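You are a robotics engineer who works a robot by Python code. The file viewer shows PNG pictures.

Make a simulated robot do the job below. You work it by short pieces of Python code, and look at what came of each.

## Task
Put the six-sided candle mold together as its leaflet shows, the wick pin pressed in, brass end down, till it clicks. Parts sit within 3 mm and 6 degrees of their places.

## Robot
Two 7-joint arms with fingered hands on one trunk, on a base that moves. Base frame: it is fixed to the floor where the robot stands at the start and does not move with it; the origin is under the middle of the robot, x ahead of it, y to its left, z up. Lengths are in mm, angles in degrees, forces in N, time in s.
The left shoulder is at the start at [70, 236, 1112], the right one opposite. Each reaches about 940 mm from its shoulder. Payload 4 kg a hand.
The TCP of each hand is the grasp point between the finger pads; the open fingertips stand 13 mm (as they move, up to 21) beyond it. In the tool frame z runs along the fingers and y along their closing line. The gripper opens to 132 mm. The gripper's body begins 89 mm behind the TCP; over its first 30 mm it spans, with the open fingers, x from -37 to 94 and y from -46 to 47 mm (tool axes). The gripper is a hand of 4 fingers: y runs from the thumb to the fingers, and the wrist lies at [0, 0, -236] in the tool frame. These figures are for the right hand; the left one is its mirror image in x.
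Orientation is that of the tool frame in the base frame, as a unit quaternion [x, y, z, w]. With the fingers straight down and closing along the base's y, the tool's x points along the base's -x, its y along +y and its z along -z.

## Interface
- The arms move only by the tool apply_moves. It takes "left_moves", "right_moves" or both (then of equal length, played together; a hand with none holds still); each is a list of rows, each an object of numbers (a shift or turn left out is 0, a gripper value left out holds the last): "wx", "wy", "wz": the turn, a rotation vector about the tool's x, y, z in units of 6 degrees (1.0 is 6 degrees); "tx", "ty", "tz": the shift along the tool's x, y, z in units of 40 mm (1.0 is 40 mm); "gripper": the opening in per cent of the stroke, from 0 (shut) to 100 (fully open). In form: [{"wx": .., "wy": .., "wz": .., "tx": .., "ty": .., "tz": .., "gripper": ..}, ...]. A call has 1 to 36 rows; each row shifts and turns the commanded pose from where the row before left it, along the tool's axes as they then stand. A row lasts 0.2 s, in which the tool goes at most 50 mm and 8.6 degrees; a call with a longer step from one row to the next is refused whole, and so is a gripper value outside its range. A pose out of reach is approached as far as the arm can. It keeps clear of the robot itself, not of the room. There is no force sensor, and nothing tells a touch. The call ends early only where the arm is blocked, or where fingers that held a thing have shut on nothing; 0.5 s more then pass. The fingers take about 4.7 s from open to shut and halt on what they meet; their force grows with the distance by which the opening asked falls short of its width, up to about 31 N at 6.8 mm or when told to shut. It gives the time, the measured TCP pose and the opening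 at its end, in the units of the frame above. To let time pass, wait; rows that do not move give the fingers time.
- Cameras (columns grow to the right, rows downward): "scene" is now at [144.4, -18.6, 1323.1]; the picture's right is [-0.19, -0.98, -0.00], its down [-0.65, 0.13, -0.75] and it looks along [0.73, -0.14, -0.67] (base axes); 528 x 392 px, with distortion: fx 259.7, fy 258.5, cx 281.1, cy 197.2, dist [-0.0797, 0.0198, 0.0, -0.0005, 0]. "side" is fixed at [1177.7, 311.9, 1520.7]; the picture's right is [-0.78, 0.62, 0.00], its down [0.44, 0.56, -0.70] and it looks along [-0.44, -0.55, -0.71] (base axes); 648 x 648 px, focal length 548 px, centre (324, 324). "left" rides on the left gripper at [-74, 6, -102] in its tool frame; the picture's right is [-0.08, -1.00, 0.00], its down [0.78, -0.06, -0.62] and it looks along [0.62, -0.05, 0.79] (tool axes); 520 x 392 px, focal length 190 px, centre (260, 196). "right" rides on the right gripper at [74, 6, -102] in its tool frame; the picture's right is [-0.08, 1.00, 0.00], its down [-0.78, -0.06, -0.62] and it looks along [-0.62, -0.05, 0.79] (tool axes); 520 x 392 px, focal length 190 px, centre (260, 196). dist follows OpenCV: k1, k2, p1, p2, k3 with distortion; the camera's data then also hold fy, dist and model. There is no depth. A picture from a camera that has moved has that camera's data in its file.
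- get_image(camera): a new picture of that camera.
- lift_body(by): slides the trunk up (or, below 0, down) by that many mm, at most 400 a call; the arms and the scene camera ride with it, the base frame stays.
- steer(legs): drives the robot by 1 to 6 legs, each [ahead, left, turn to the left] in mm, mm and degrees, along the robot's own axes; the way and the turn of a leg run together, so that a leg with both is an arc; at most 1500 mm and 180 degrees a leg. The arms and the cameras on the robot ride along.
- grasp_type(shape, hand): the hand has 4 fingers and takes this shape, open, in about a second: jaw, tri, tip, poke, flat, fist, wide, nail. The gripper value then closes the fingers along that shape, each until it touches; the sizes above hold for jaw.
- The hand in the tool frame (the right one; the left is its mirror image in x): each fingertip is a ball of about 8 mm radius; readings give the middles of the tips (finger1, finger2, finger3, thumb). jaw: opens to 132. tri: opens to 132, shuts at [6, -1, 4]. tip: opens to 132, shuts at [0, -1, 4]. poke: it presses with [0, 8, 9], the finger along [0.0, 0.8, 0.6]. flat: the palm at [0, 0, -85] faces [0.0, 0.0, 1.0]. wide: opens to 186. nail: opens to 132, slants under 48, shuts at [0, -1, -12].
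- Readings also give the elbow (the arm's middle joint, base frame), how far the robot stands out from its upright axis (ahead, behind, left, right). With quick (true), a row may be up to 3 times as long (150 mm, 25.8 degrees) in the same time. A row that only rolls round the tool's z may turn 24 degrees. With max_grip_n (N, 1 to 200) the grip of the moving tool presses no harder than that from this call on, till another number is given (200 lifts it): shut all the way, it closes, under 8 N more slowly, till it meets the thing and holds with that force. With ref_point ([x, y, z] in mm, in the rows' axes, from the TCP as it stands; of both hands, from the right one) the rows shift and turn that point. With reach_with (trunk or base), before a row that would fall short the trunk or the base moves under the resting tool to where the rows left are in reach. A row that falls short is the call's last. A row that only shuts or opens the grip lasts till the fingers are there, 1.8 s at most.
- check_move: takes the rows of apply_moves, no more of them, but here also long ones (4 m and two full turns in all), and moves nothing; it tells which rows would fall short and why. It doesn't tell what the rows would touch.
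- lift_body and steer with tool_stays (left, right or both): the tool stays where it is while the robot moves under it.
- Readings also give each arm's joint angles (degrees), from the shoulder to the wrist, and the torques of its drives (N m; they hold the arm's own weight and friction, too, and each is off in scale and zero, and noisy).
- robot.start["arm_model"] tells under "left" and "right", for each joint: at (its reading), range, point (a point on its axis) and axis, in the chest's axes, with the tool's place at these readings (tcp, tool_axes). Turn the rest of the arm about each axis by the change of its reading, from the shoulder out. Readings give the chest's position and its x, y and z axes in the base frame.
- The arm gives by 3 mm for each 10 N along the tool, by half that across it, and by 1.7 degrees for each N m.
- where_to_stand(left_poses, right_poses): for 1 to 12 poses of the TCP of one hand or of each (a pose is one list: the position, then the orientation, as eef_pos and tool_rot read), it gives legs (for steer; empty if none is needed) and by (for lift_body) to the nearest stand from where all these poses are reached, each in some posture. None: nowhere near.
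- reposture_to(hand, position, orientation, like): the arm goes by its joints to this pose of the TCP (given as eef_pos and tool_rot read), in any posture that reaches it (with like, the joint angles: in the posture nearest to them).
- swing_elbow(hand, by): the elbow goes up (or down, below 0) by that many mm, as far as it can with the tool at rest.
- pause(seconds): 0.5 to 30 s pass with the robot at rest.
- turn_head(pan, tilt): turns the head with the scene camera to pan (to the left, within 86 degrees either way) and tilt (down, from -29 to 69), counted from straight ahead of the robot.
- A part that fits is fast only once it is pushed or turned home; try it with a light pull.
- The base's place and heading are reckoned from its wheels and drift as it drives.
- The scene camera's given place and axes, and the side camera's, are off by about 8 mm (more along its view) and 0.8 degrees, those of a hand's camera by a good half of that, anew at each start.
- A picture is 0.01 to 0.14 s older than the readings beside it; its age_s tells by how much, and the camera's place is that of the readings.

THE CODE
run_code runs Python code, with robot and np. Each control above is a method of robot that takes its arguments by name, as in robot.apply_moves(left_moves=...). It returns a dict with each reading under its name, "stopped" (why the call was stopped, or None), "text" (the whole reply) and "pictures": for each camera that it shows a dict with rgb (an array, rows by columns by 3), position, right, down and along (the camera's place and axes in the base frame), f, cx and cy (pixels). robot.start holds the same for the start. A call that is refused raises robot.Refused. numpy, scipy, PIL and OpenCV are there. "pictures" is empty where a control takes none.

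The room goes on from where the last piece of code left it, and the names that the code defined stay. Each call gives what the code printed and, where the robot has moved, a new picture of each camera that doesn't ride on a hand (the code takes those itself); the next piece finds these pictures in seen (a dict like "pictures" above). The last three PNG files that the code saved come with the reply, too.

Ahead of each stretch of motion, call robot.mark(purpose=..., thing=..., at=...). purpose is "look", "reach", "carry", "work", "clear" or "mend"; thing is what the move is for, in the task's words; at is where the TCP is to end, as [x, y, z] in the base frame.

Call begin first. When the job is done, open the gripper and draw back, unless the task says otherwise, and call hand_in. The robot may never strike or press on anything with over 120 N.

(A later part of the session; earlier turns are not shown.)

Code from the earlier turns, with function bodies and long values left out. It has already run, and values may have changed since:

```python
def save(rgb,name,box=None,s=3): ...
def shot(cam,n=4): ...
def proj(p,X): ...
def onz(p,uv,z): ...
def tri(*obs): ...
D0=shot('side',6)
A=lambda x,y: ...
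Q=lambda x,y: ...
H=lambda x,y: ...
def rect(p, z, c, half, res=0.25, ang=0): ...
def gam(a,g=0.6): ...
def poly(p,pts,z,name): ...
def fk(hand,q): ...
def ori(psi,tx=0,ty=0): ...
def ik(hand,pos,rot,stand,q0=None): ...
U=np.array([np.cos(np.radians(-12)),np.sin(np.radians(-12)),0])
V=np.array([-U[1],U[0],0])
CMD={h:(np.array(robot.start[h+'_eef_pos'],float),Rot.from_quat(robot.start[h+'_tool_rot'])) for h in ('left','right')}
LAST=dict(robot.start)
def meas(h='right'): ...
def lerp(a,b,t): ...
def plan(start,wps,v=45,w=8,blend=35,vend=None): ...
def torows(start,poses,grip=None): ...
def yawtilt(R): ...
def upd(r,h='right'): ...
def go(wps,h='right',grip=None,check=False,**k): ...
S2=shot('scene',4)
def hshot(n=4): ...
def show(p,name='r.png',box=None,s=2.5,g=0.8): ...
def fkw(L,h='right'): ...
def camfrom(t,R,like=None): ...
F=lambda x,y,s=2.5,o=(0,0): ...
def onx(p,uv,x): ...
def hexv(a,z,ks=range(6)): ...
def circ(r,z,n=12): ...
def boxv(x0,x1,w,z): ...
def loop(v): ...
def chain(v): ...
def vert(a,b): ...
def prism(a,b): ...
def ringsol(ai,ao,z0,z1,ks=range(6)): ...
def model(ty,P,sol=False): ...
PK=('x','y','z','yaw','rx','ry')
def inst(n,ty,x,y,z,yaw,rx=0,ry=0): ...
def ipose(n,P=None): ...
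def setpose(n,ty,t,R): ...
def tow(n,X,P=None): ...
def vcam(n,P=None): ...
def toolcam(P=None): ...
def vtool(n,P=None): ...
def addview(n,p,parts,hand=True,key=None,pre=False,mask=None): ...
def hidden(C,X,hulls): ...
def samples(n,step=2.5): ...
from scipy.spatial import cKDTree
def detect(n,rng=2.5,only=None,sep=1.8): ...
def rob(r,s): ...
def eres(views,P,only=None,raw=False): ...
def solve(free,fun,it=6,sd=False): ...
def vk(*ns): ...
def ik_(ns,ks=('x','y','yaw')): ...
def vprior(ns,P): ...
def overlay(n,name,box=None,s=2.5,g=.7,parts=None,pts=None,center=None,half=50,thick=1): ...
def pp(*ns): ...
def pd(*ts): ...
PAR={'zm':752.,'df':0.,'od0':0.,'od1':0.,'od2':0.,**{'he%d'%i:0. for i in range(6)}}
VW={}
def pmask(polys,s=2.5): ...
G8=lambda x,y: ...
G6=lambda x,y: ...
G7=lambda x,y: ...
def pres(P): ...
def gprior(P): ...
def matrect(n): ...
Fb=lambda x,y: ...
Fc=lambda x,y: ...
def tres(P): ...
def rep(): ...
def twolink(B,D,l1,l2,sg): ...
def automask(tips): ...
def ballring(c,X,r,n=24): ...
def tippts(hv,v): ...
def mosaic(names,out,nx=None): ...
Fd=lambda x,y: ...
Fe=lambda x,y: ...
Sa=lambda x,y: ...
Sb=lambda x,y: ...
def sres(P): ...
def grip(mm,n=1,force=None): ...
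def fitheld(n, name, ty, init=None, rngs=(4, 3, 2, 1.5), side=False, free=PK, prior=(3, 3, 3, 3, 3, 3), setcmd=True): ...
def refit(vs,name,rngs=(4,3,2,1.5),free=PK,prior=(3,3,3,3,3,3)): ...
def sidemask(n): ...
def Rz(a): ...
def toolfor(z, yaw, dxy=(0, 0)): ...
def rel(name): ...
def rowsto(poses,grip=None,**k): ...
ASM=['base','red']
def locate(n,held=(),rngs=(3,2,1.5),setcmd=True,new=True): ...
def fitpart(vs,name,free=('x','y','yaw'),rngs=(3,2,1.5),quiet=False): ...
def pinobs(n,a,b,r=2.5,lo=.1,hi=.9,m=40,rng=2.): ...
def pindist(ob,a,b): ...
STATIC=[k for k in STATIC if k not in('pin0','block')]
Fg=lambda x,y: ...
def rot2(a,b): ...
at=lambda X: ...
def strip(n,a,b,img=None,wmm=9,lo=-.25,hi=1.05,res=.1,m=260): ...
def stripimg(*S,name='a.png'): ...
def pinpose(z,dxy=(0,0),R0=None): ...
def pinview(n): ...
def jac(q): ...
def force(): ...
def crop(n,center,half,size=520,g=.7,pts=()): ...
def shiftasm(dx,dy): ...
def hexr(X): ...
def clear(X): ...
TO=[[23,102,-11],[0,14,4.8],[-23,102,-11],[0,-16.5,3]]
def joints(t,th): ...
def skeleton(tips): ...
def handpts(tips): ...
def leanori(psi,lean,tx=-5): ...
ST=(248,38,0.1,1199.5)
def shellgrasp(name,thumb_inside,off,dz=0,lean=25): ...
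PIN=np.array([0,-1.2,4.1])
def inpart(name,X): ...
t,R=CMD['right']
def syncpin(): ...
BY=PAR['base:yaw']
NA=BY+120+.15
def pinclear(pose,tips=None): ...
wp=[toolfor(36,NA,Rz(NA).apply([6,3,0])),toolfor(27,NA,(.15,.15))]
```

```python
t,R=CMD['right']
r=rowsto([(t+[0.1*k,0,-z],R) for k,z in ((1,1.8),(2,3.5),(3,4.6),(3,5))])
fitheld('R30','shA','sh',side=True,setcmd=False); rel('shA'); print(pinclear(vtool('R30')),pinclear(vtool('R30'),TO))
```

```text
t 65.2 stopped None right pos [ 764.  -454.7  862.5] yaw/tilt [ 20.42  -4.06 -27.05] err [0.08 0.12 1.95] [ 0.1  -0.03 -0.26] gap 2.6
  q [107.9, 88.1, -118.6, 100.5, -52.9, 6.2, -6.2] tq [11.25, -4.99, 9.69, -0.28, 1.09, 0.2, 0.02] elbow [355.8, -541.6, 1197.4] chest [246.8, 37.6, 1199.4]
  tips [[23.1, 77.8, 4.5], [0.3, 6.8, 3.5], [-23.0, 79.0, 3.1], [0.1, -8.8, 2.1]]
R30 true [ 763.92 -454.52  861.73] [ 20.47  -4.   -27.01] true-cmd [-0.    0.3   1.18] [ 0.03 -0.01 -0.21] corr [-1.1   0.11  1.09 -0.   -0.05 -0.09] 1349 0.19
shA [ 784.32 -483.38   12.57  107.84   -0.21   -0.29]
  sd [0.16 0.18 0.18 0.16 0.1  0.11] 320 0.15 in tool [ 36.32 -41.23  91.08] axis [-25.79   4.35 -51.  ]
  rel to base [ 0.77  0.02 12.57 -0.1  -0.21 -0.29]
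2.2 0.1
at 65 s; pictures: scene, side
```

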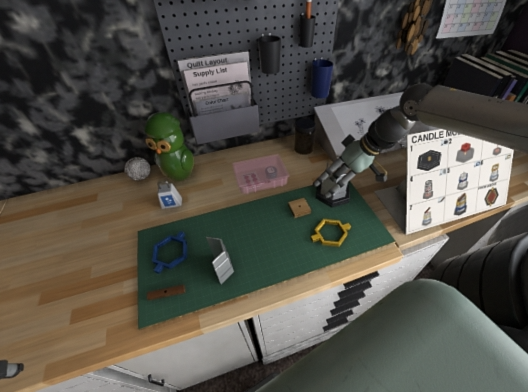

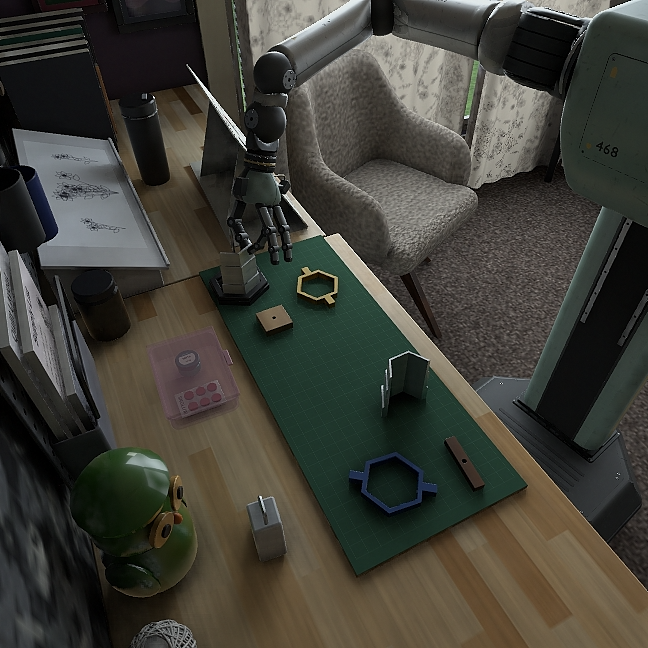

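```python
t,R=CMD['right']; ex=ori(18).apply([1,0,0]); ey=ori(18).apply([0,1,0])
robot.mark(purpose="clear",thing="first shell half of the candle mold",at=[float(x) for x in t+14*ex+[0,0,70]])
ps=[(t+a*ex+b*ey+[0,0,z],R) for a,b,z in ((0,0,.3),(0,0,.6),(.3,.2,.8),(.8,.6,1),(1.2,.9,1.5),(1.5,1,3),(2.5,1,7),(4,1,14),(7,1,26),(11,1,45),(14,1,62),(15,1,70))]
r=rowsto(ps,grip=13)
ASM.append('shA')
t,R=locate('R31',setcmd=False); addview('DR31',shot('side',4),STATIC+ASM,hand=False,key='D',mask=sidemask('R31'))
fitpart(['R31','DR31'],'base');syncpin();fitpart(['R31','DR31'],'shA',PK);rel('shA');overlay('R31','a.png',(110,130,400,392),4)
wp=[shellgrasp('shB0',False,9,80),shellgrasp('shB0',False,9,24)]
go(wp,check=True,blend=40)
```

```text
t 68.9 stopped None right pos [ 747.4 -459.2  932. ] yaw/tilt [ 20.42  -4.06 -27.05] err [-1.95 -0.7   1.45] [ 0.1  -0.03 -0.26] gap 12.3
  q [112.9, 91.8, -109.5, 103.7, -67.0, 7.5, -5.7] tq [11.11, -5.38, 9.92, -0.16, 0.84, -0.02, 0.08] elbow [335.6, -543.5, 1196.4] chest [246.7, 37.6, 1199.4]
  tips [[23.1, 103.0, -11.8], [0.0, 14.3, 4.8], [-22.3, 102.9, -11.9], [-0.2, -15.8, 2.8]]
R31 true [ 748.26 -458.98  931.37] [ 20.49  -3.95 -26.99] true-cmd [-1.09 -0.48  0.82] [-0.03 -0.01 -0.19] corr [-0.94  0.97  0.98  0.05 -0.02 -0.11] 1237 0.18
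base [ 783.87 -483.3     0.    -12.01    0.      0.  ]
  sd [0.05 0.07 0.14] 424 0.26 inl 245
shA [ 784.14 -483.3    12.56  107.71   -0.05   -0.05]
  sd [0.19 0.21 0.2  0.14 0.14 0.11] 354 0.13 inl 302
  rel to base [ 0.26 -0.   12.56 -0.28 -0.05 -0.05]
12 every row is in reach
right fingertips at the last pose, as now bent (base frame): [[702.0, 37.0, 886.0], [717.0, -54.0, 873.0], [743.0, 29.0, 906.0], [712.0, -84.0, 872.0]]
at 69 s; pictures: scene, side, a.png
```

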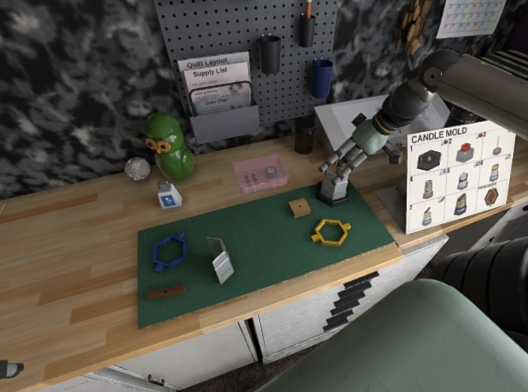

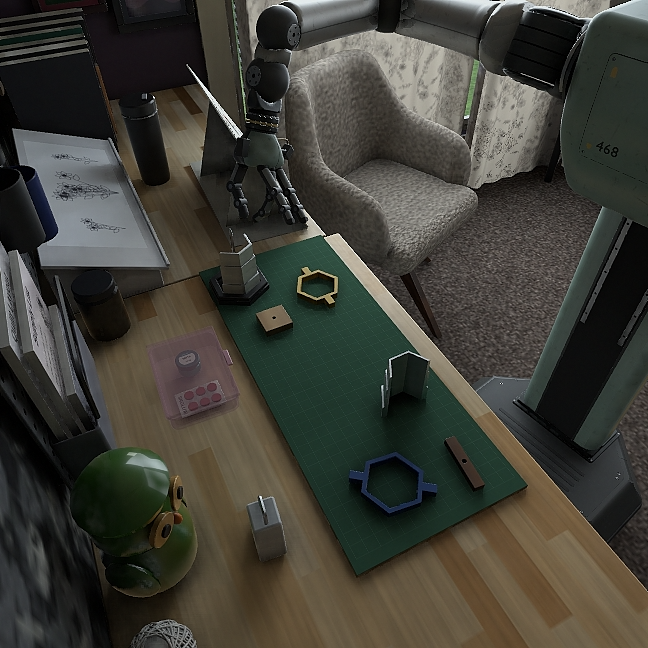

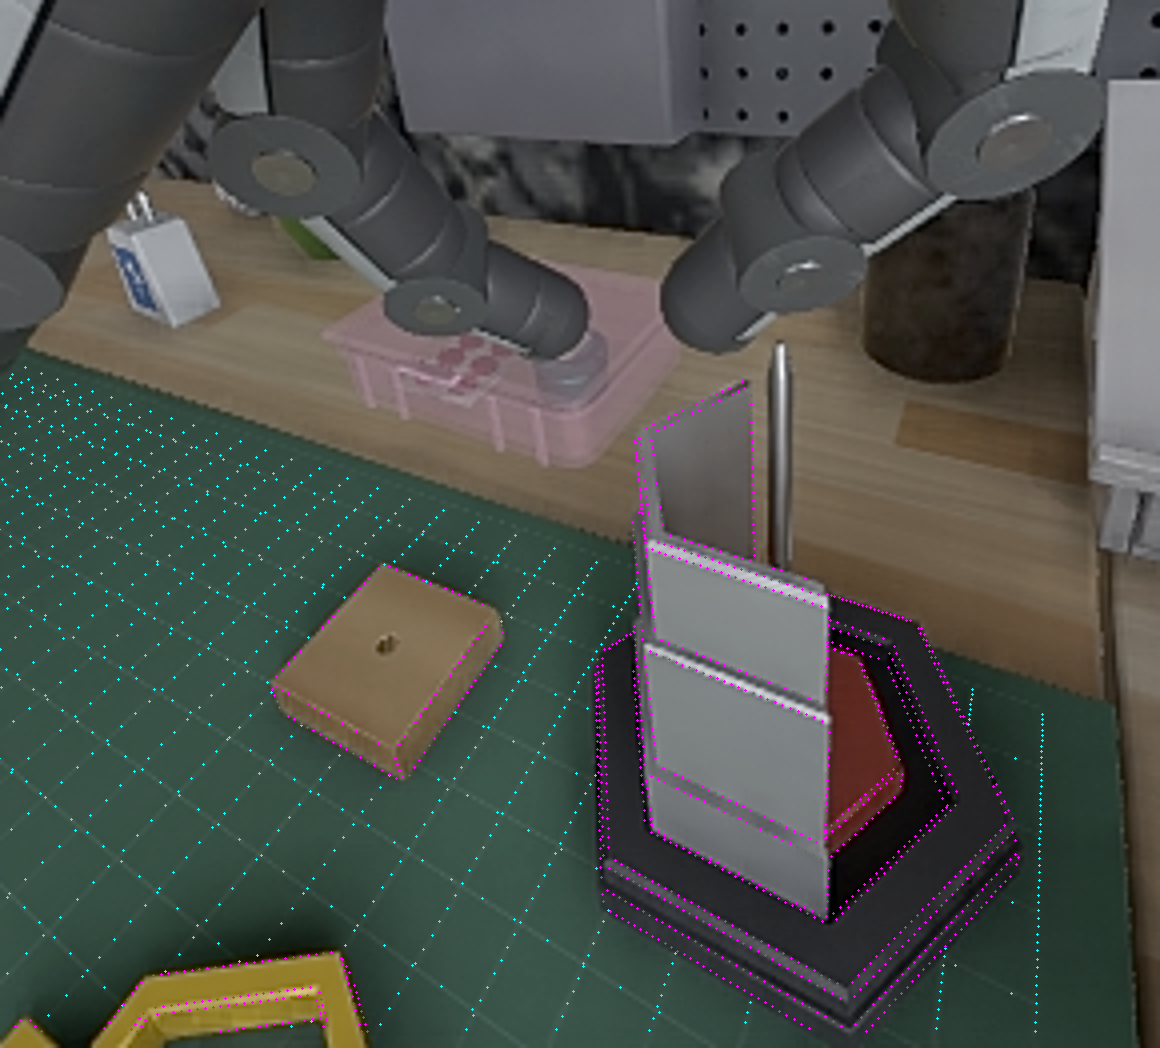

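```python
robot.mark(purpose="reach",thing="second shell half of the candle mold",at=[float(x) for x in shellgrasp('shB0',False,8.5,0,28)[0]])
CMD['right']=vtool('R31')
r=go([shellgrasp('shB0',False,8.5,80,28),shellgrasp('shB0',False,8.5,22,28)],blend=40,v=42,grip=17)
t,R=locate('R32',setcmd=False); overlay('R32','a.png')
print('pinch in shell',inpart('shB0',t+R.apply(PIN)))
```

```text
t 72.4 stopped None right pos [713.6 -66.6 873.7] yaw/tilt [ -7.73  -4.47 -28.36] err [-0.09  1.79  1.17] [ 0.11 -0.3   0.19] gap 16.8
  q [107.8, 23.3, -118.5, 132.5, -71.1, -29.6, 115.8] tq [19.15, 1.09, 6.79, -0.92, -0.13, -0.52, -0.01] elbow [634.9, -307.4, 1286.2] chest [247.3, 39.2, 1199.3]
  tips [[23.1, 103.0, -11.8], [0.2, 15.5, 5.2], [-22.3, 102.9, -11.9], [0.2, -17.9, 4.4]]
R32 true [713.63 -67.05 873.5 ] [ -7.7   -4.48 -28.4 ] true-cmd [-0.05  1.34  0.98] [ 0.12 -0.34  0.2 ] corr [-0.13  2.17 -0.36  0.07 -0.09 -0.12] 1733 0.21
pinch in shell [ 30.73  -8.77 120.99]
at 72 s; pictures: scene, side, a.png
```

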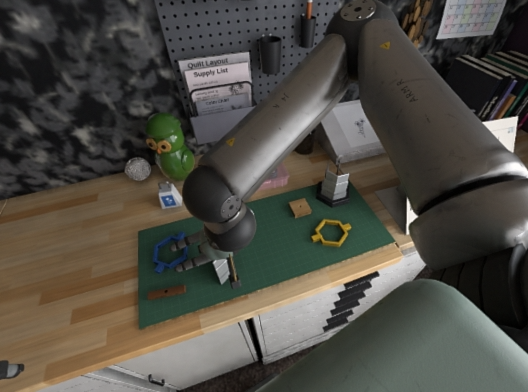

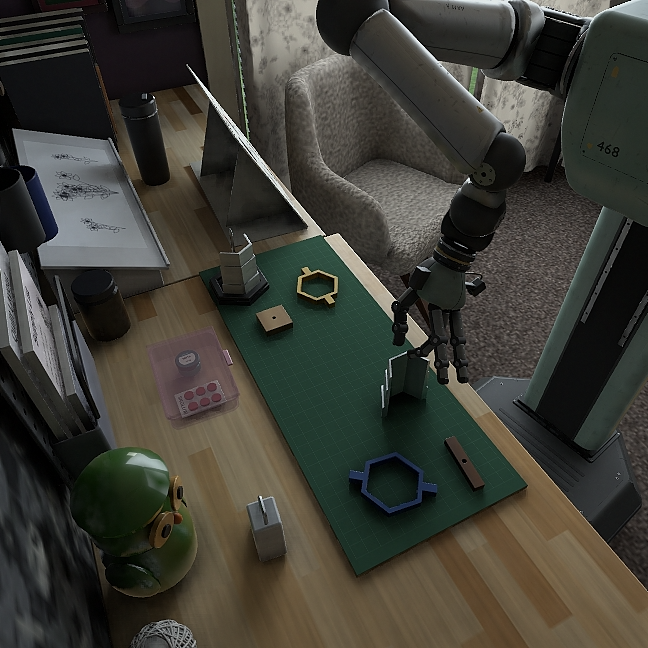

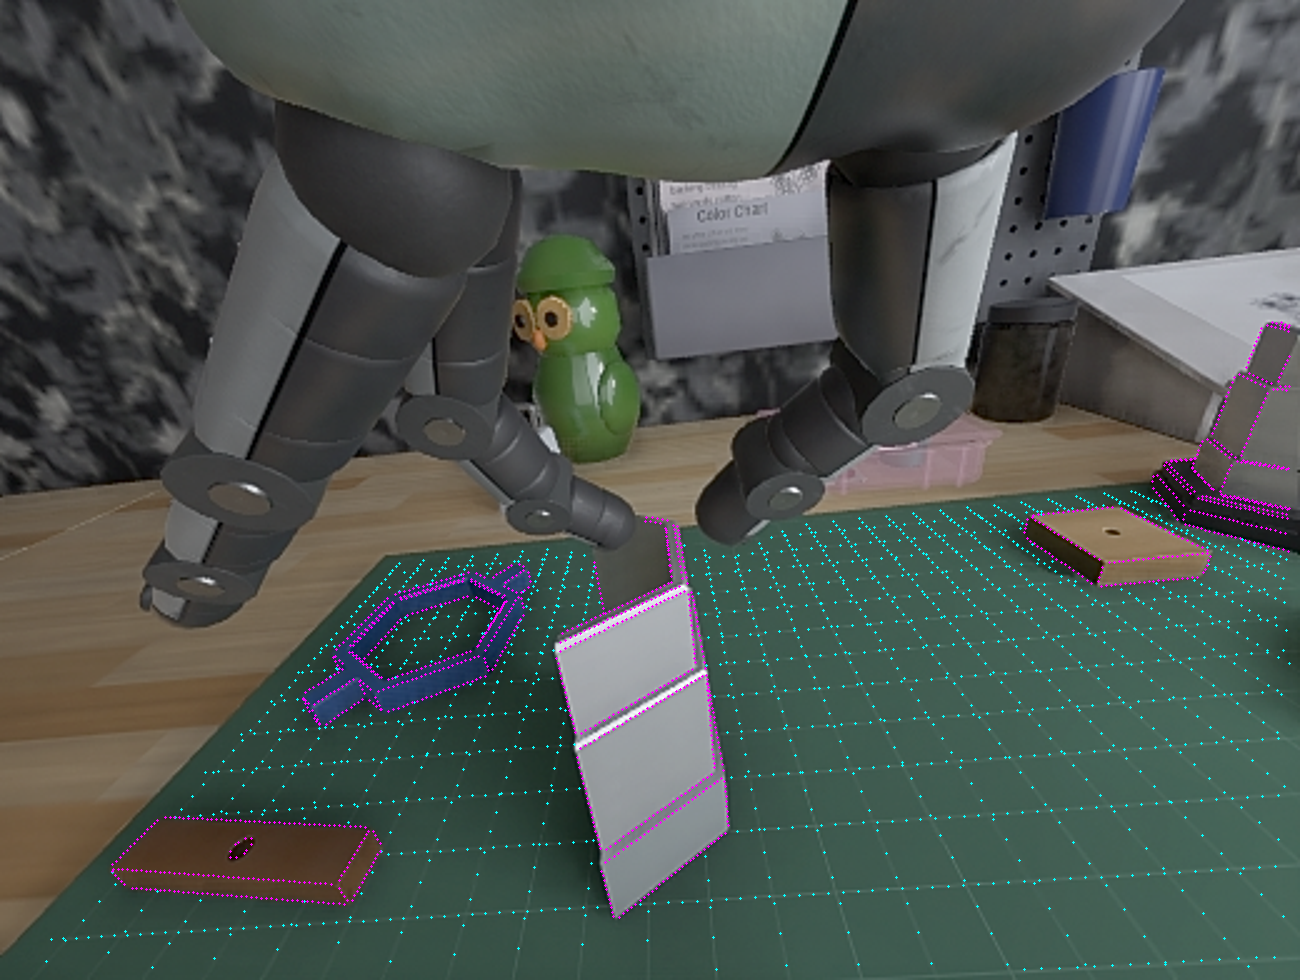

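```python
CMD['right']=vtool('R32')
r=go([shellgrasp('shB0',False,8.7,13,28),shellgrasp('shB0',False,8.7,0,28)],v=12,blend=5)
t,R=locate('R33',setcmd=False); overlay('R33','a.png',(140,130,400,390),4.5)
print('pinch in shell',inpart('shB0',t+R.apply(PIN)))
```

```text
t 73.7 stopped None right pos [714.  -69.4 850.2] yaw/tilt [ -7.91  -4.25 -27.9 ] err [ 0.51 -1.05 -0.33] [-0.05  0.19  0.04] gap 16.8
  q [104.6, 22.8, -120.1, 130.4, -69.9, -32.3, 114.4] tq [19.37, 1.01, 6.9, -0.53, -0.1, -0.48, 0.0] elbow [639.9, -305.1, 1267.3] chest [247.4, 39.3, 1199.3]
  tips [[23.1, 103.0, -11.8], [0.2, 15.5, 5.2], [-22.3, 102.9, -11.9], [0.2, -17.9, 4.4]]
R33 true [714.25 -68.68 850.02] [ -8.1   -4.17 -27.93] true-cmd [ 0.76 -0.33 -0.5 ] [-0.14  0.17 -0.16] corr [ 0.67  0.4  -0.92 -0.08 -0.16 -0.06] 1731 0.22
pinch in shell [32.26 -7.91 97.5 ]
at 74 s; pictures: scene, side, a.png
```

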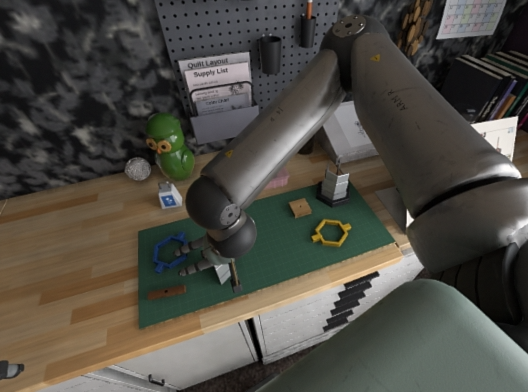

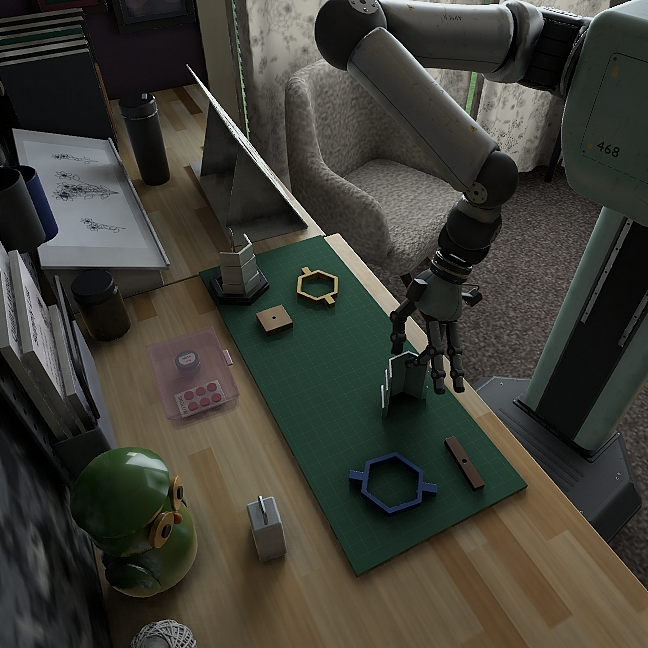

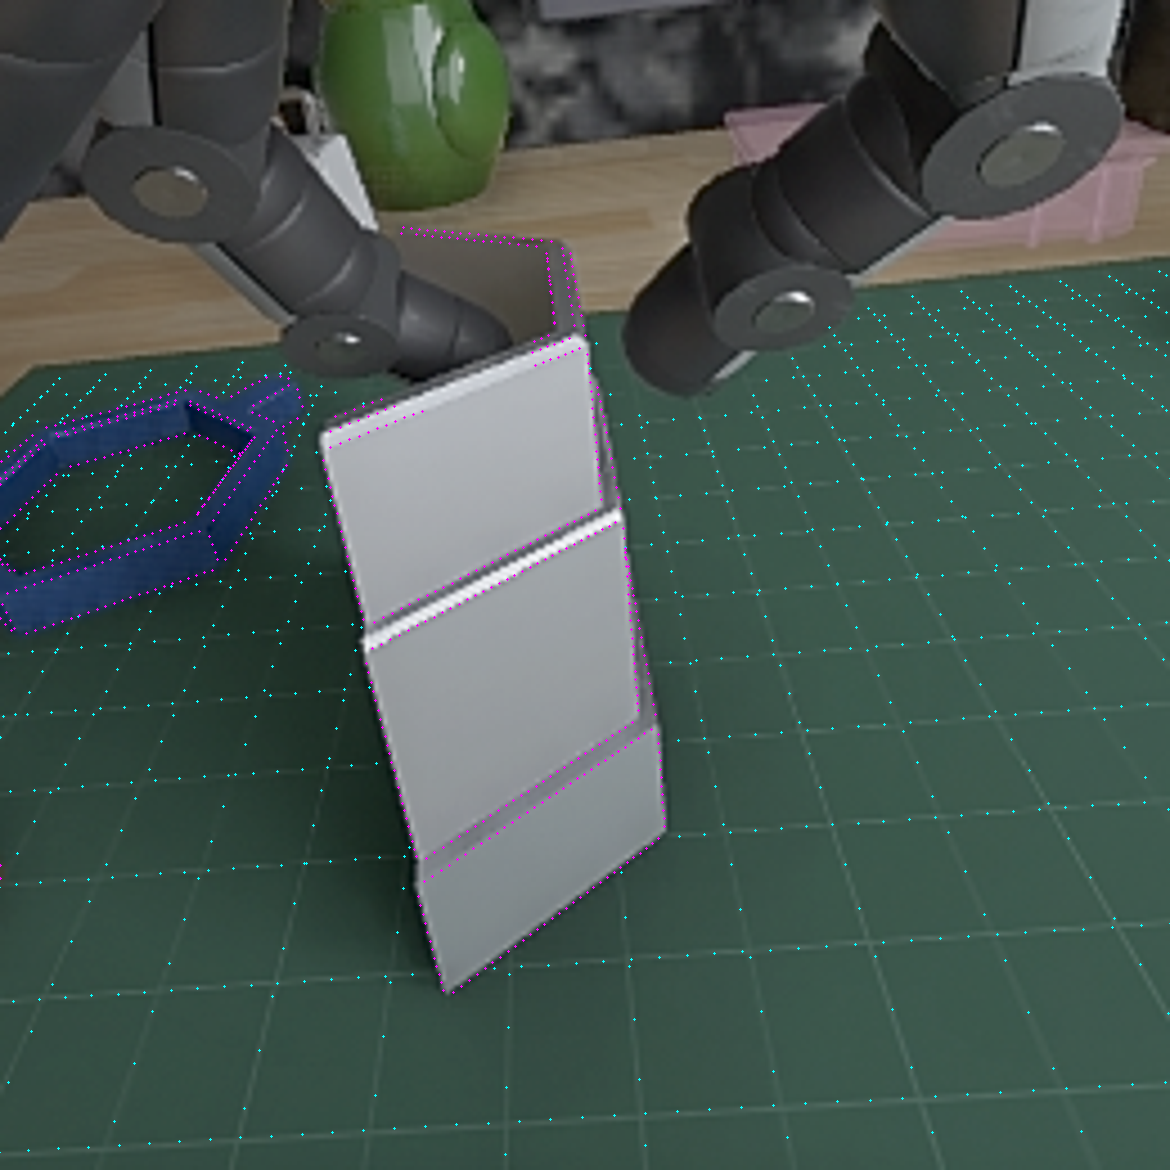

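```python
t,R=CMD['right']; g=(t+ori(-10.3).apply([.6,.1,0]),R)
r=rowsto([g,g],grip={1:0},max_grip_n=20)
STATIC.remove('shB0')
fitheld('R34','shB','sh',ipose('shB0'),side=True,setcmd=False)
print('pinch in shell',inpart('shB',vtool('R34')[0]+vtool('R34')[1].apply(PIN)))
LT,e=tri((vcam('R1'),F(155,220)),(vcam('R0'),H(111,664)),(S2,(288,150)));print('top',LT,e,LT@U,LT@V,proj(vcam('D0'),LT))
LB,e=tri((vcam('R1'),F(251,925)),(vcam('R0'),H(254,327)),(vcam('D0'),(308,228)));print('bottom',LB,e,LB@U,LB@V)
LR,e=tri((vcam('R2'),F(1130,657)),(vcam('D0'),A(212,88)));print('rear',LR,e,LR@U,LR@V)
save(gam(D0['rgb'],.7),'a.png',(170,50,340,260),5)
overlay('DR34','b.png',(360,140,540,420),4,parts=[],pts=[vtool('R34')[0]+vtool('R34')[1].apply([x,y,z]) for z in(-100,-140,-180,-236) for x,y in((0,0),(40,0),(-40,0),(0,-50))]+[vtool('R34')[0]+vtool('R34')[1].apply(q) for q in [(76,10,-106),(94,10,-120)]])
```

```text
t 75.9 stopped None right pos [713.  -68.3 850.4] yaw/tilt [ -8.02  -4.28 -27.89] err [ 0.08 -0.15 -0.13] [-0.02  0.19 -0.07] gap 0.2
  q [105.4, 22.5, -120.8, 130.8, -69.4, -32.1, 115.0] tq [19.37, 0.96, 6.97, 0.18, -0.21, -0.59, 0.04] elbow [641.5, -302.9, 1270.8] chest [248.1, 39.4, 1199.0]
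  tips [[22.8, 79.4, 2.8], [0.2, 6.3, 5.2], [-23.1, 80.5, 3.4], [0.3, -9.2, 3.6]]
R34 true [713.03 -69.39 850.02] [ -8.11  -4.28 -27.8 ] true-cmd [ 0.11 -1.24 -0.5 ] [-0.01  0.28 -0.16] corr [1.46 0.85 0.16 0.11 0.01 0.01] 1403 0.18
shB [ 729.39  -41.06    0.81 -101.9    -0.1    -0.31]
  sd [0.1  0.12 0.15 0.12 0.08 0.09] 357 0.13 in tool [37.   22.63 96.26] axis [-26.36   4.41 -50.65]
pinch in shell [31.94 -7.65 96.7 ]
top [ 695.79 -613.76 1013.84] [array([-6.6,  7.4]), array([-1.5, 11.3]), array([0.5, 6.6])] 808.1978064095719 -455.68406172229305 [226.05 134.57]
bottom [ 535.11 -568.84  742.89] [array([-0.8, -0.6]), array([0.6, 0.5]), array([ 0.2, -0.3])] 641.6879607769081 -445.1530731554706
rear [ 718.82 -618.45  742.7 ] [array([ 0.4, -0.1]), array([-0.1, -0.2])] 831.690730576945 -455.48770983598894
at 76 s; pictures: scene, side, a.png, b.png
```

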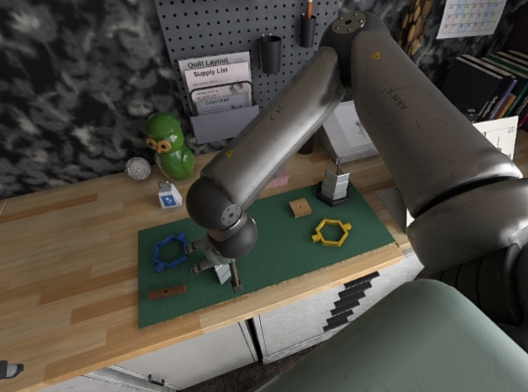

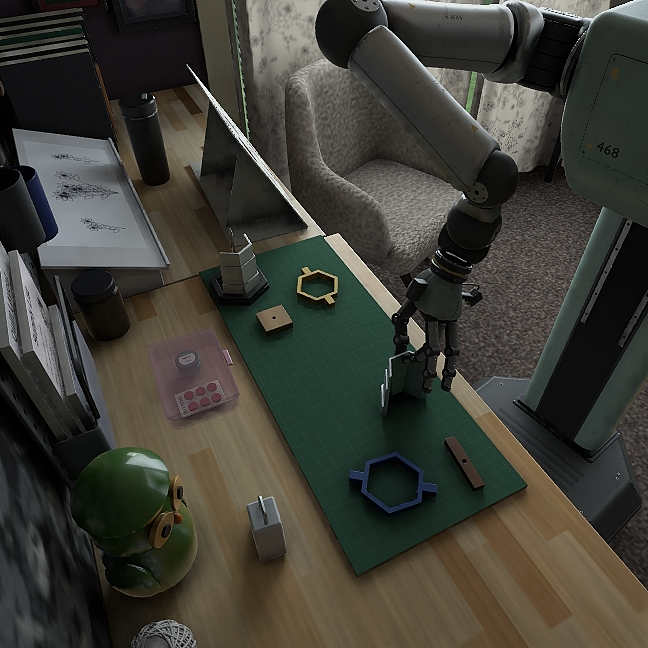

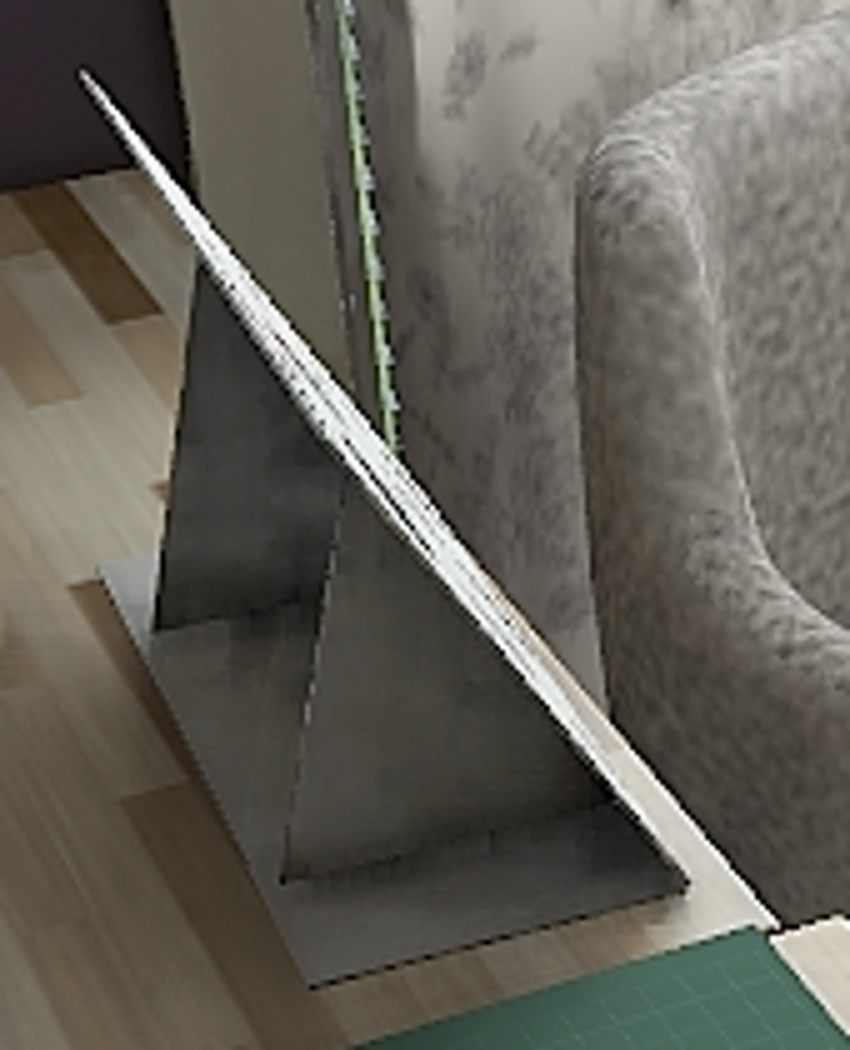

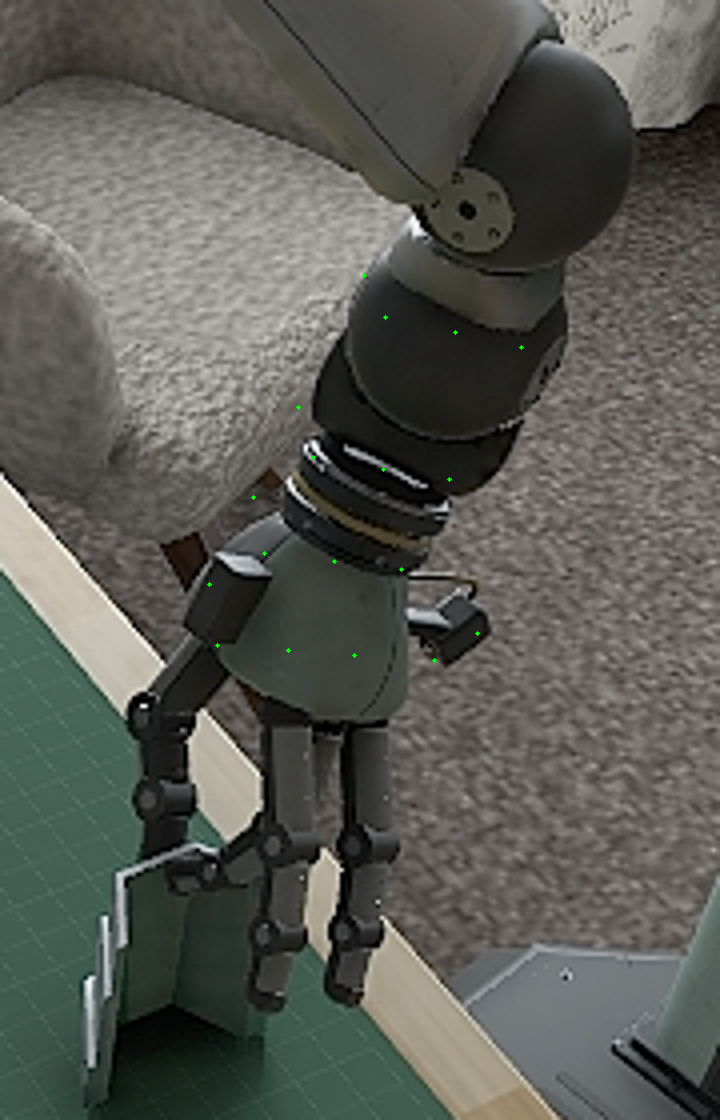

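```python
LT,e=tri((vcam('R1'),F(155,220)),(vcam('R0'),H(111,664)),(vcam('D0'),(233,136.4)));print('top',LT,e,LT@U,LT@V,np.linalg.norm(LT-LB))
LF=onz(vcam('D0'),(186,64),LT[2]); print(LF)
LP=np.array([LB+(LT-LB)*a+(LF-LT)*b for a in np.linspace(0,1,40) for b in np.linspace(0,1,50)]); LTREE=cKDTree(LP)
BODY=[((0,0,-110),50),((0,0,-140),44),((0,0,-180),48),((0,0,-236),58),((80,8,-115),24),((0,-35,-105),22),((-45,0,-120),22)]
def leafclear(pose,tips=None):
    t,R=pose; o=[LTREE.query(R.apply(c)+t)[0]-r for c,r in BODY]
    o.append(LTREE.query(R.apply(handpts(LAST['right_fingertips'] if tips is None else tips)[::9])+t)[0].min())
    q,e,el=ik('right',t,R,ST,[108,88,-118,100,-54,6,-6]); J=fk('right',q)[2]+[ST[0],ST[1],ST[3]]
    o.append(min(LTREE.query(J[4]+(J[3]-J[4])*a)[0] for a in np.linspace(0,1,10))-55)
    return np.round(o),q.round(0),round(e,1)
BY=PAR['base:yaw'];NB=BY-60
for z,o in ((12,0),(60,5),(120,8),(170,8)): print(z,leafclear(toolfor(z,NB,Rz(NB).apply([o,0,0]))))
```

```text
top [ 681.79 -609.22 1005.43] [array([-1.8, -0.3]), array([-0.8,  1.6]), array([0.8, 0.9])] 793.5587079427769 -454.15149951679996 303.4286443860995
[  569.62 -1015.03  1005.43]
12 (array([ 48.,  35.,  13.,  17.,  24.,  75., 100.,  99.,  89.]), array([ 106.,   84., -120.,   85.,  -52.,   16.,  -15.]), np.float64(0.0))
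60 (array([ 37.,  34.,  36.,  60.,  17.,  59., 101.,  80., 134.]), array([ 111.,   84., -116.,   84.,  -61.,   16.,  -17.]), np.float64(0.0))
120 (array([ 55.,  69.,  86., 117.,  29.,  75., 127.,  86., 193.]), array([ 118.,   84., -112.,   83.,  -71.,   16.,  -18.]), np.float64(0.0))
170 (array([ 90., 111., 133., 167.,  67., 110., 162., 108., 240.]), array([ 123.,   82., -110.,   80.,  -79.,   17.,  -19.]), np.float64(0.0))
at 76 s; pictures: none, as the robot has not moved
```

```python
BODY=[((0,0,-110),48),((0,0,-140),40),((0,0,-165),37),((0,0,-200),45),((0,0,-236),46),((82,8,-118),22),((0,-35,-105),22),((-45,0,-120),22)]
robot.mark(purpose="carry",thing="second shell half of the candle mold",at=[float(x) for x in toolfor(12,NB)[0]])
t,R=CMD['right']
mid=toolfor(178,NB-8,(-15,130))
wp=[(t+[0,0,70],R),mid,toolfor(178,NB,Rz(NB).apply([10,0,0])),toolfor(135,NB,Rz(NB).apply([10,0,0]))]
go(wp,v=28,w=4,blend=22,check=True)
r=go(wp,v=28,w=4,blend=22)
fitheld('R35','shB','sh',side=True,setcmd=False,rngs=(7,5,4,3,2,1.5)); rel('shB')
print('pinch in shell',inpart('shB',vtool('R35')[0]+vtool('R35')[1].apply(PIN)))
overlay('R35','a.png',(110,130,400,392),4);overlay('DR35','b.png',center=tow('shB',[0,0,0]),half=70)
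```

```text
23 every row is in reach
right fingertips at the last pose, as now bent (base frame): [[739.0, -458.0, 977.0], [786.0, -520.0, 980.0], [777.0, -444.0, 998.0], [791.0, -534.0, 980.0]]
t 81.0 stopped None right pos [ 786.6 -529.1  984.8] yaw/tilt [ 21.75  -4.39 -27.47] err [-0.85 -3.7   0.55] [ 0.05  0.03 -0.01] gap 0.2
  q [127.1, 83.1, -119.9, 82.4, -72.8, 17.2, -18.1] tq [13.32, -10.6, 10.28, -1.17, 1.17, 0.29, -0.01] elbow [380.6, -536.8, 1229.9] chest [246.7, 36.3, 1199.1]
  tips [[23.2, 77.8, 3.5], [0.2, 6.3, 5.2], [-22.9, 79.9, 2.9], [0.3, -9.2, 3.6]]
R35 true [ 787.28 -528.16  982.94] [ 21.6   -4.31 -27.44] true-cmd [-0.18 -2.76 -1.31] [-0.04  0.02 -0.15] corr [-0.17 -0.4  -0.13 -0.02  0.14 -0.07] 951 0.17
shB [ 784.97 -502.35  132.86  -71.24   -4.22    1.16]
  sd [0.14 0.11 0.18 0.14 0.09 0.11] 350 0.16 in tool [40.89 17.02 94.67] axis [-28.48   7.85 -49.11]
  rel to base [  1.1  -19.05 132.86   0.77  -4.22   1.16]
pinch in shell [32.11 -8.33 95.43]
at 81 s; pictures: scene, side, a.png, b.png
```

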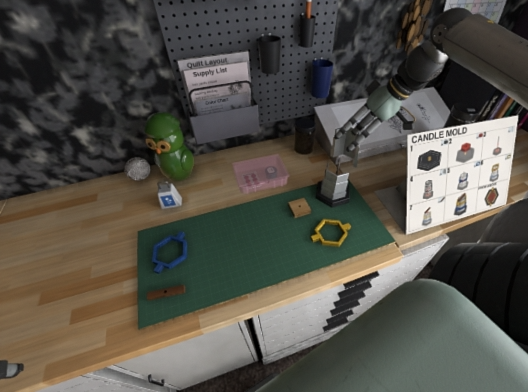

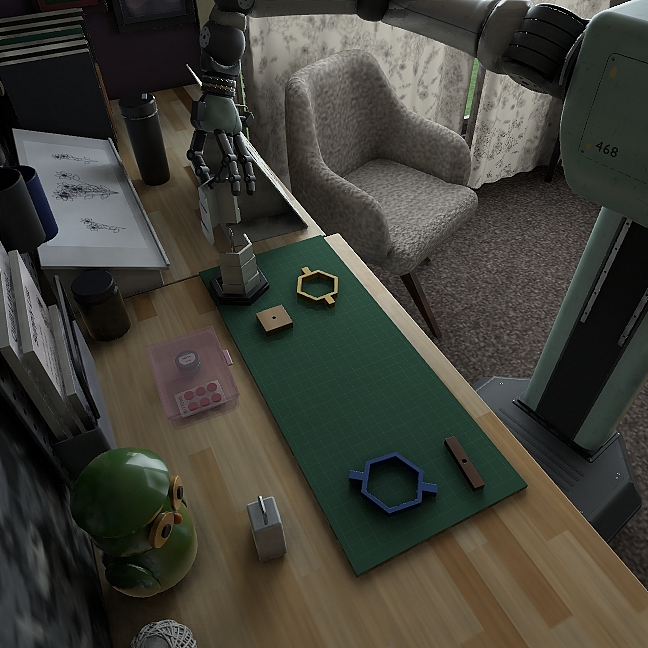

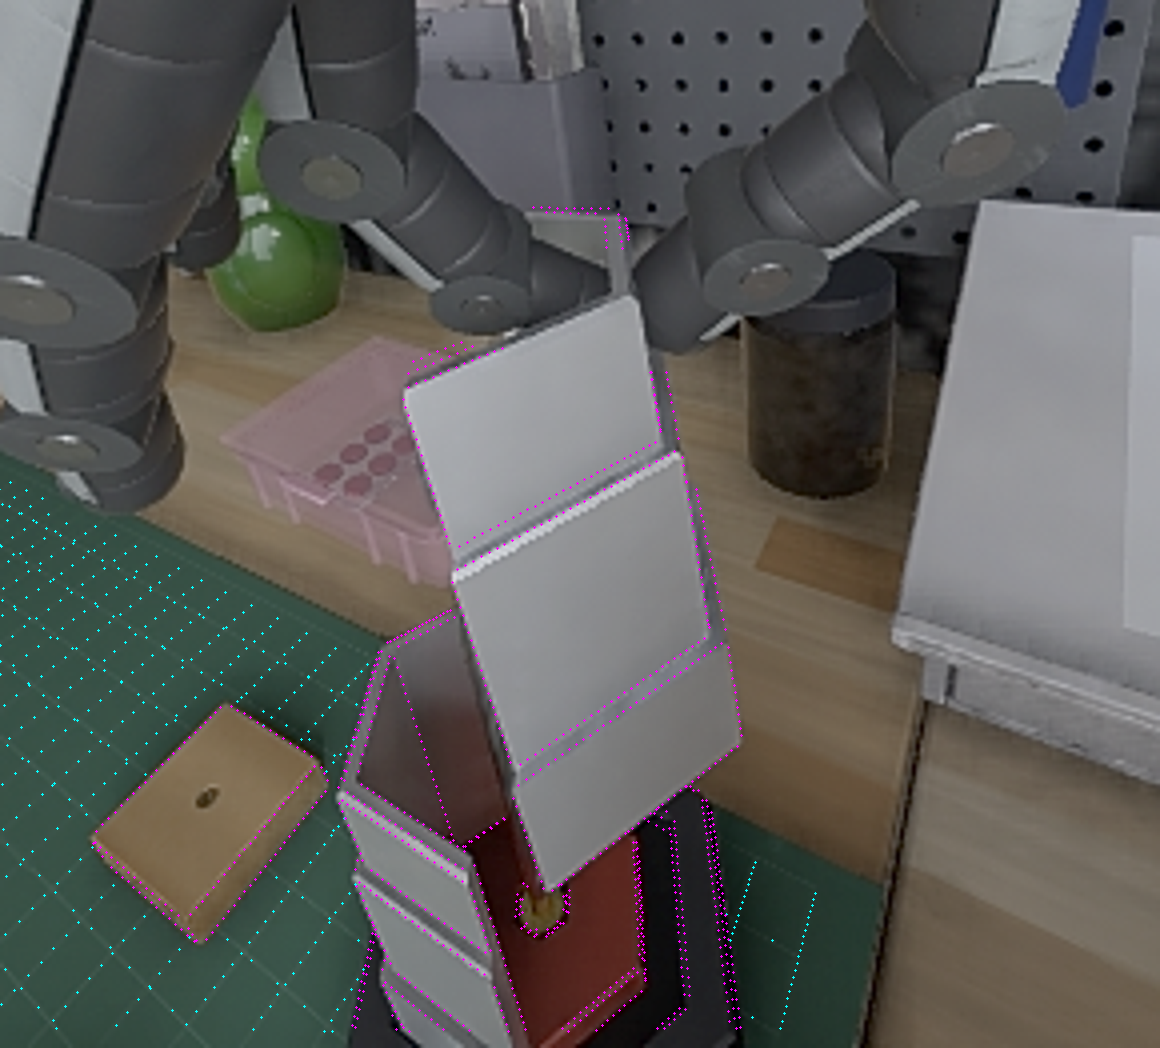

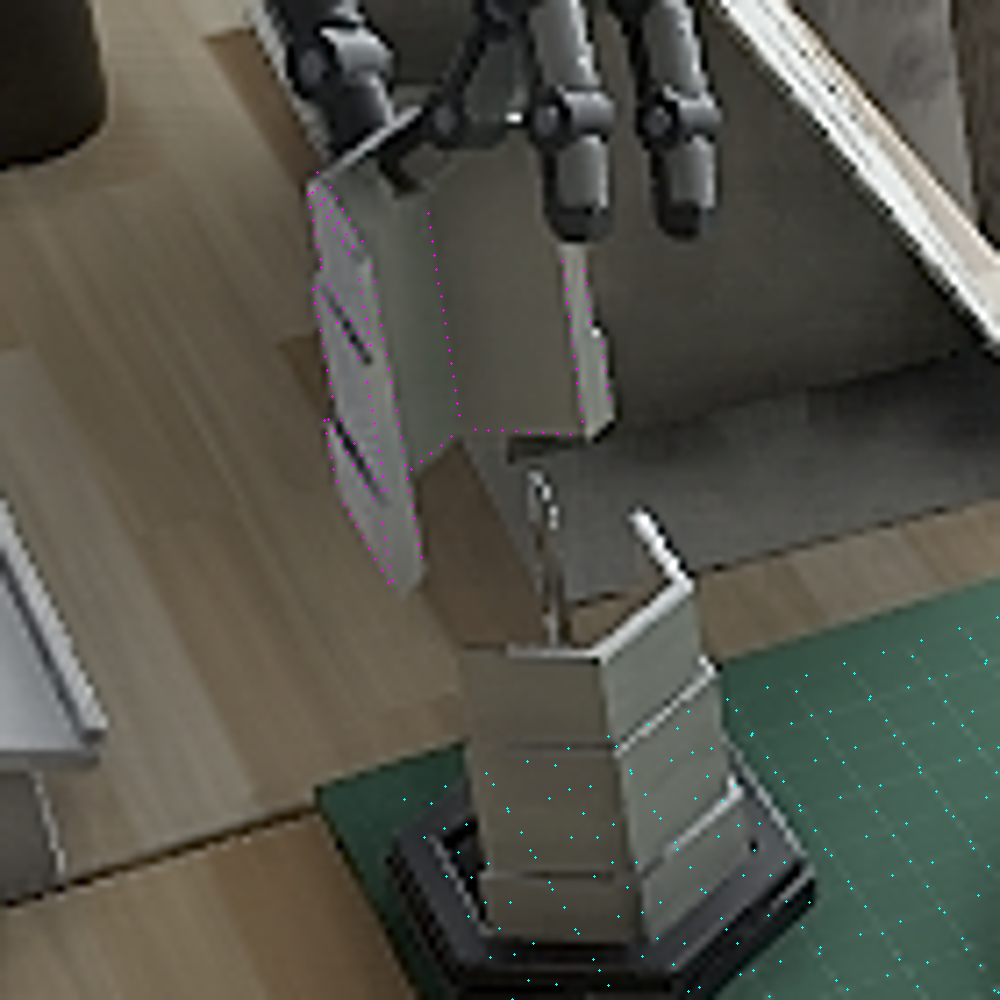

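```python
def bestfit(vs,name,offs,rngs=(2,1.5,1.25)):
    base={k:PAR[k] for k in ik_([name],PK)}; res=[]
    for o in offs:
        PAR.update(base)
        for k,d in zip('xyz',o): PAR[name+':'+k]+=d
        s=fitpart(vs,name,PK,rngs,quiet=True); res.append((s,{k:PAR[k] for k in base}))
    print('inliers',[r[0] for r in res]); PAR.update(max(res,key=lambda r:r[0])[1]); refit(vs,name,(1.25,))
VW['DR35']['parts']=STATIC+ASM+['shB']
bestfit(['R35','DR35'],'shB',[(0,0,0),(0,0,-1.4),(1,0,-1.4),(-1,0,-1.4)]); rel('shB')
print('pinch in shell',inpart('shB',vtool('R35')[0]+vtool('R35')[1].apply(PIN)))
overlay('R35','a.png',(110,130,400,392),4)
fitpart(['R35','R31','DR34'],'base');fitpart(['R35','R31'],'red');fitpart(['R35','R31','DR31'],'shA');rel('red');rel('shA');syncpin()
for z,o in ((12,0),(20,0),(30,0),(45,3),(60,3),(80,3),(100,3),(120,5)):
    p=toolfor(z,NB,Rz(NB).apply([o,0,0])); print(z,leafclear(p),pinclear(p),pinclear(p,TO))
print(yawtilt(p[1]))
```

```text
inliers [np.int64(261), np.int64(274), np.int64(262), np.int64(275)]
shB [ 785.81 -501.83  131.66  -71.16   -3.66    0.29]
  sd [0.15 0.11 0.17 0.14 0.09 0.1 ] 373 0.16 in tool [40.59 17.1  96.19] axis [-27.62   7.68 -49.62]
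  rel to base [  1.94 -18.54 131.66   0.85  -3.66   0.29]
pinch in shell [31.96 -7.68 96.86]
base [ 783.87 -483.33    0.    -12.02    0.      0.  ]
  sd [0.05 0.07 0.14] 351 0.26 inl 191
red [ 783.91 -482.94   11.94  -12.14    0.02    0.19]
  sd [0.3  0.27 0.57] 76 0.11 inl 66
shA [ 783.99 -483.33   12.56  107.67   -0.05   -0.05]
  sd [0.04 0.06 0.1 ] 557 0.13 inl 471
  rel to base [ 0.04  0.4  11.94 -0.12  0.02  0.19]
  rel to base [ 0.11  0.   12.56 -0.3  -0.05 -0.05]
12 (array([47., 33., 21.,  6., 20., 21., 73., 94., 98., 83.]), array([ 105.,   84., -120.,   83.,  -50.,   20.,  -14.]), np.float64(0.0)) 4.2 2.7
20 (array([44., 31., 21., 11., 27., 20., 70., 93., 95., 91.]), array([ 106.,   84., -119.,   83.,  -52.,   20.,  -15.]), np.float64(0.0)) 4.2 2.7
30 (array([ 41.,  30.,  23.,  18.,  37.,  19.,  66.,  93.,  90., 100.]), array([ 107.,   84., -119.,   83.,  -54.,   20.,  -15.]), np.float64(0.0)) 4.2 2.7
45 (array([ 36.,  29.,  28.,  29.,  50.,  16.,  60.,  93.,  84., 114.]), array([ 109.,   84., -118.,   83.,  -57.,   20.,  -16.]), np.float64(0.0)) 9.0 7.1
60 (array([ 35.,  33.,  36.,  42.,  65.,  17.,  56.,  96.,  79., 129.]), array([ 111.,   85., -116.,   83.,  -59.,   20.,  -16.]), np.float64(0.0)) 16.9 12.2
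80 (array([ 37.,  42.,  50.,  60.,  85.,  20.,  56., 102.,  75., 148.]), array([ 113.,   85., -115.,   83.,  -63.,   19.,  -16.]), np.float64(0.0)) 28.7 25.1
100 (array([ 44.,  54.,  66.,  79., 104.,  25.,  61., 112.,  76., 168.]), array([ 115.,   85., -114.,   83.,  -67.,   19.,  -16.]), np.float64(0.0)) 44.3 42.3
120 (array([ 53.,  69.,  83.,  97., 124.,  31.,  71., 122.,  82., 188.]), array([ 117.,   84., -112.,   82.,  -70.,   20.,  -17.]), np.float64(0.0)) 62.9 61.7
[ 20.92  -7.52 -29.05]
at 81 s; pictures: a.png
```

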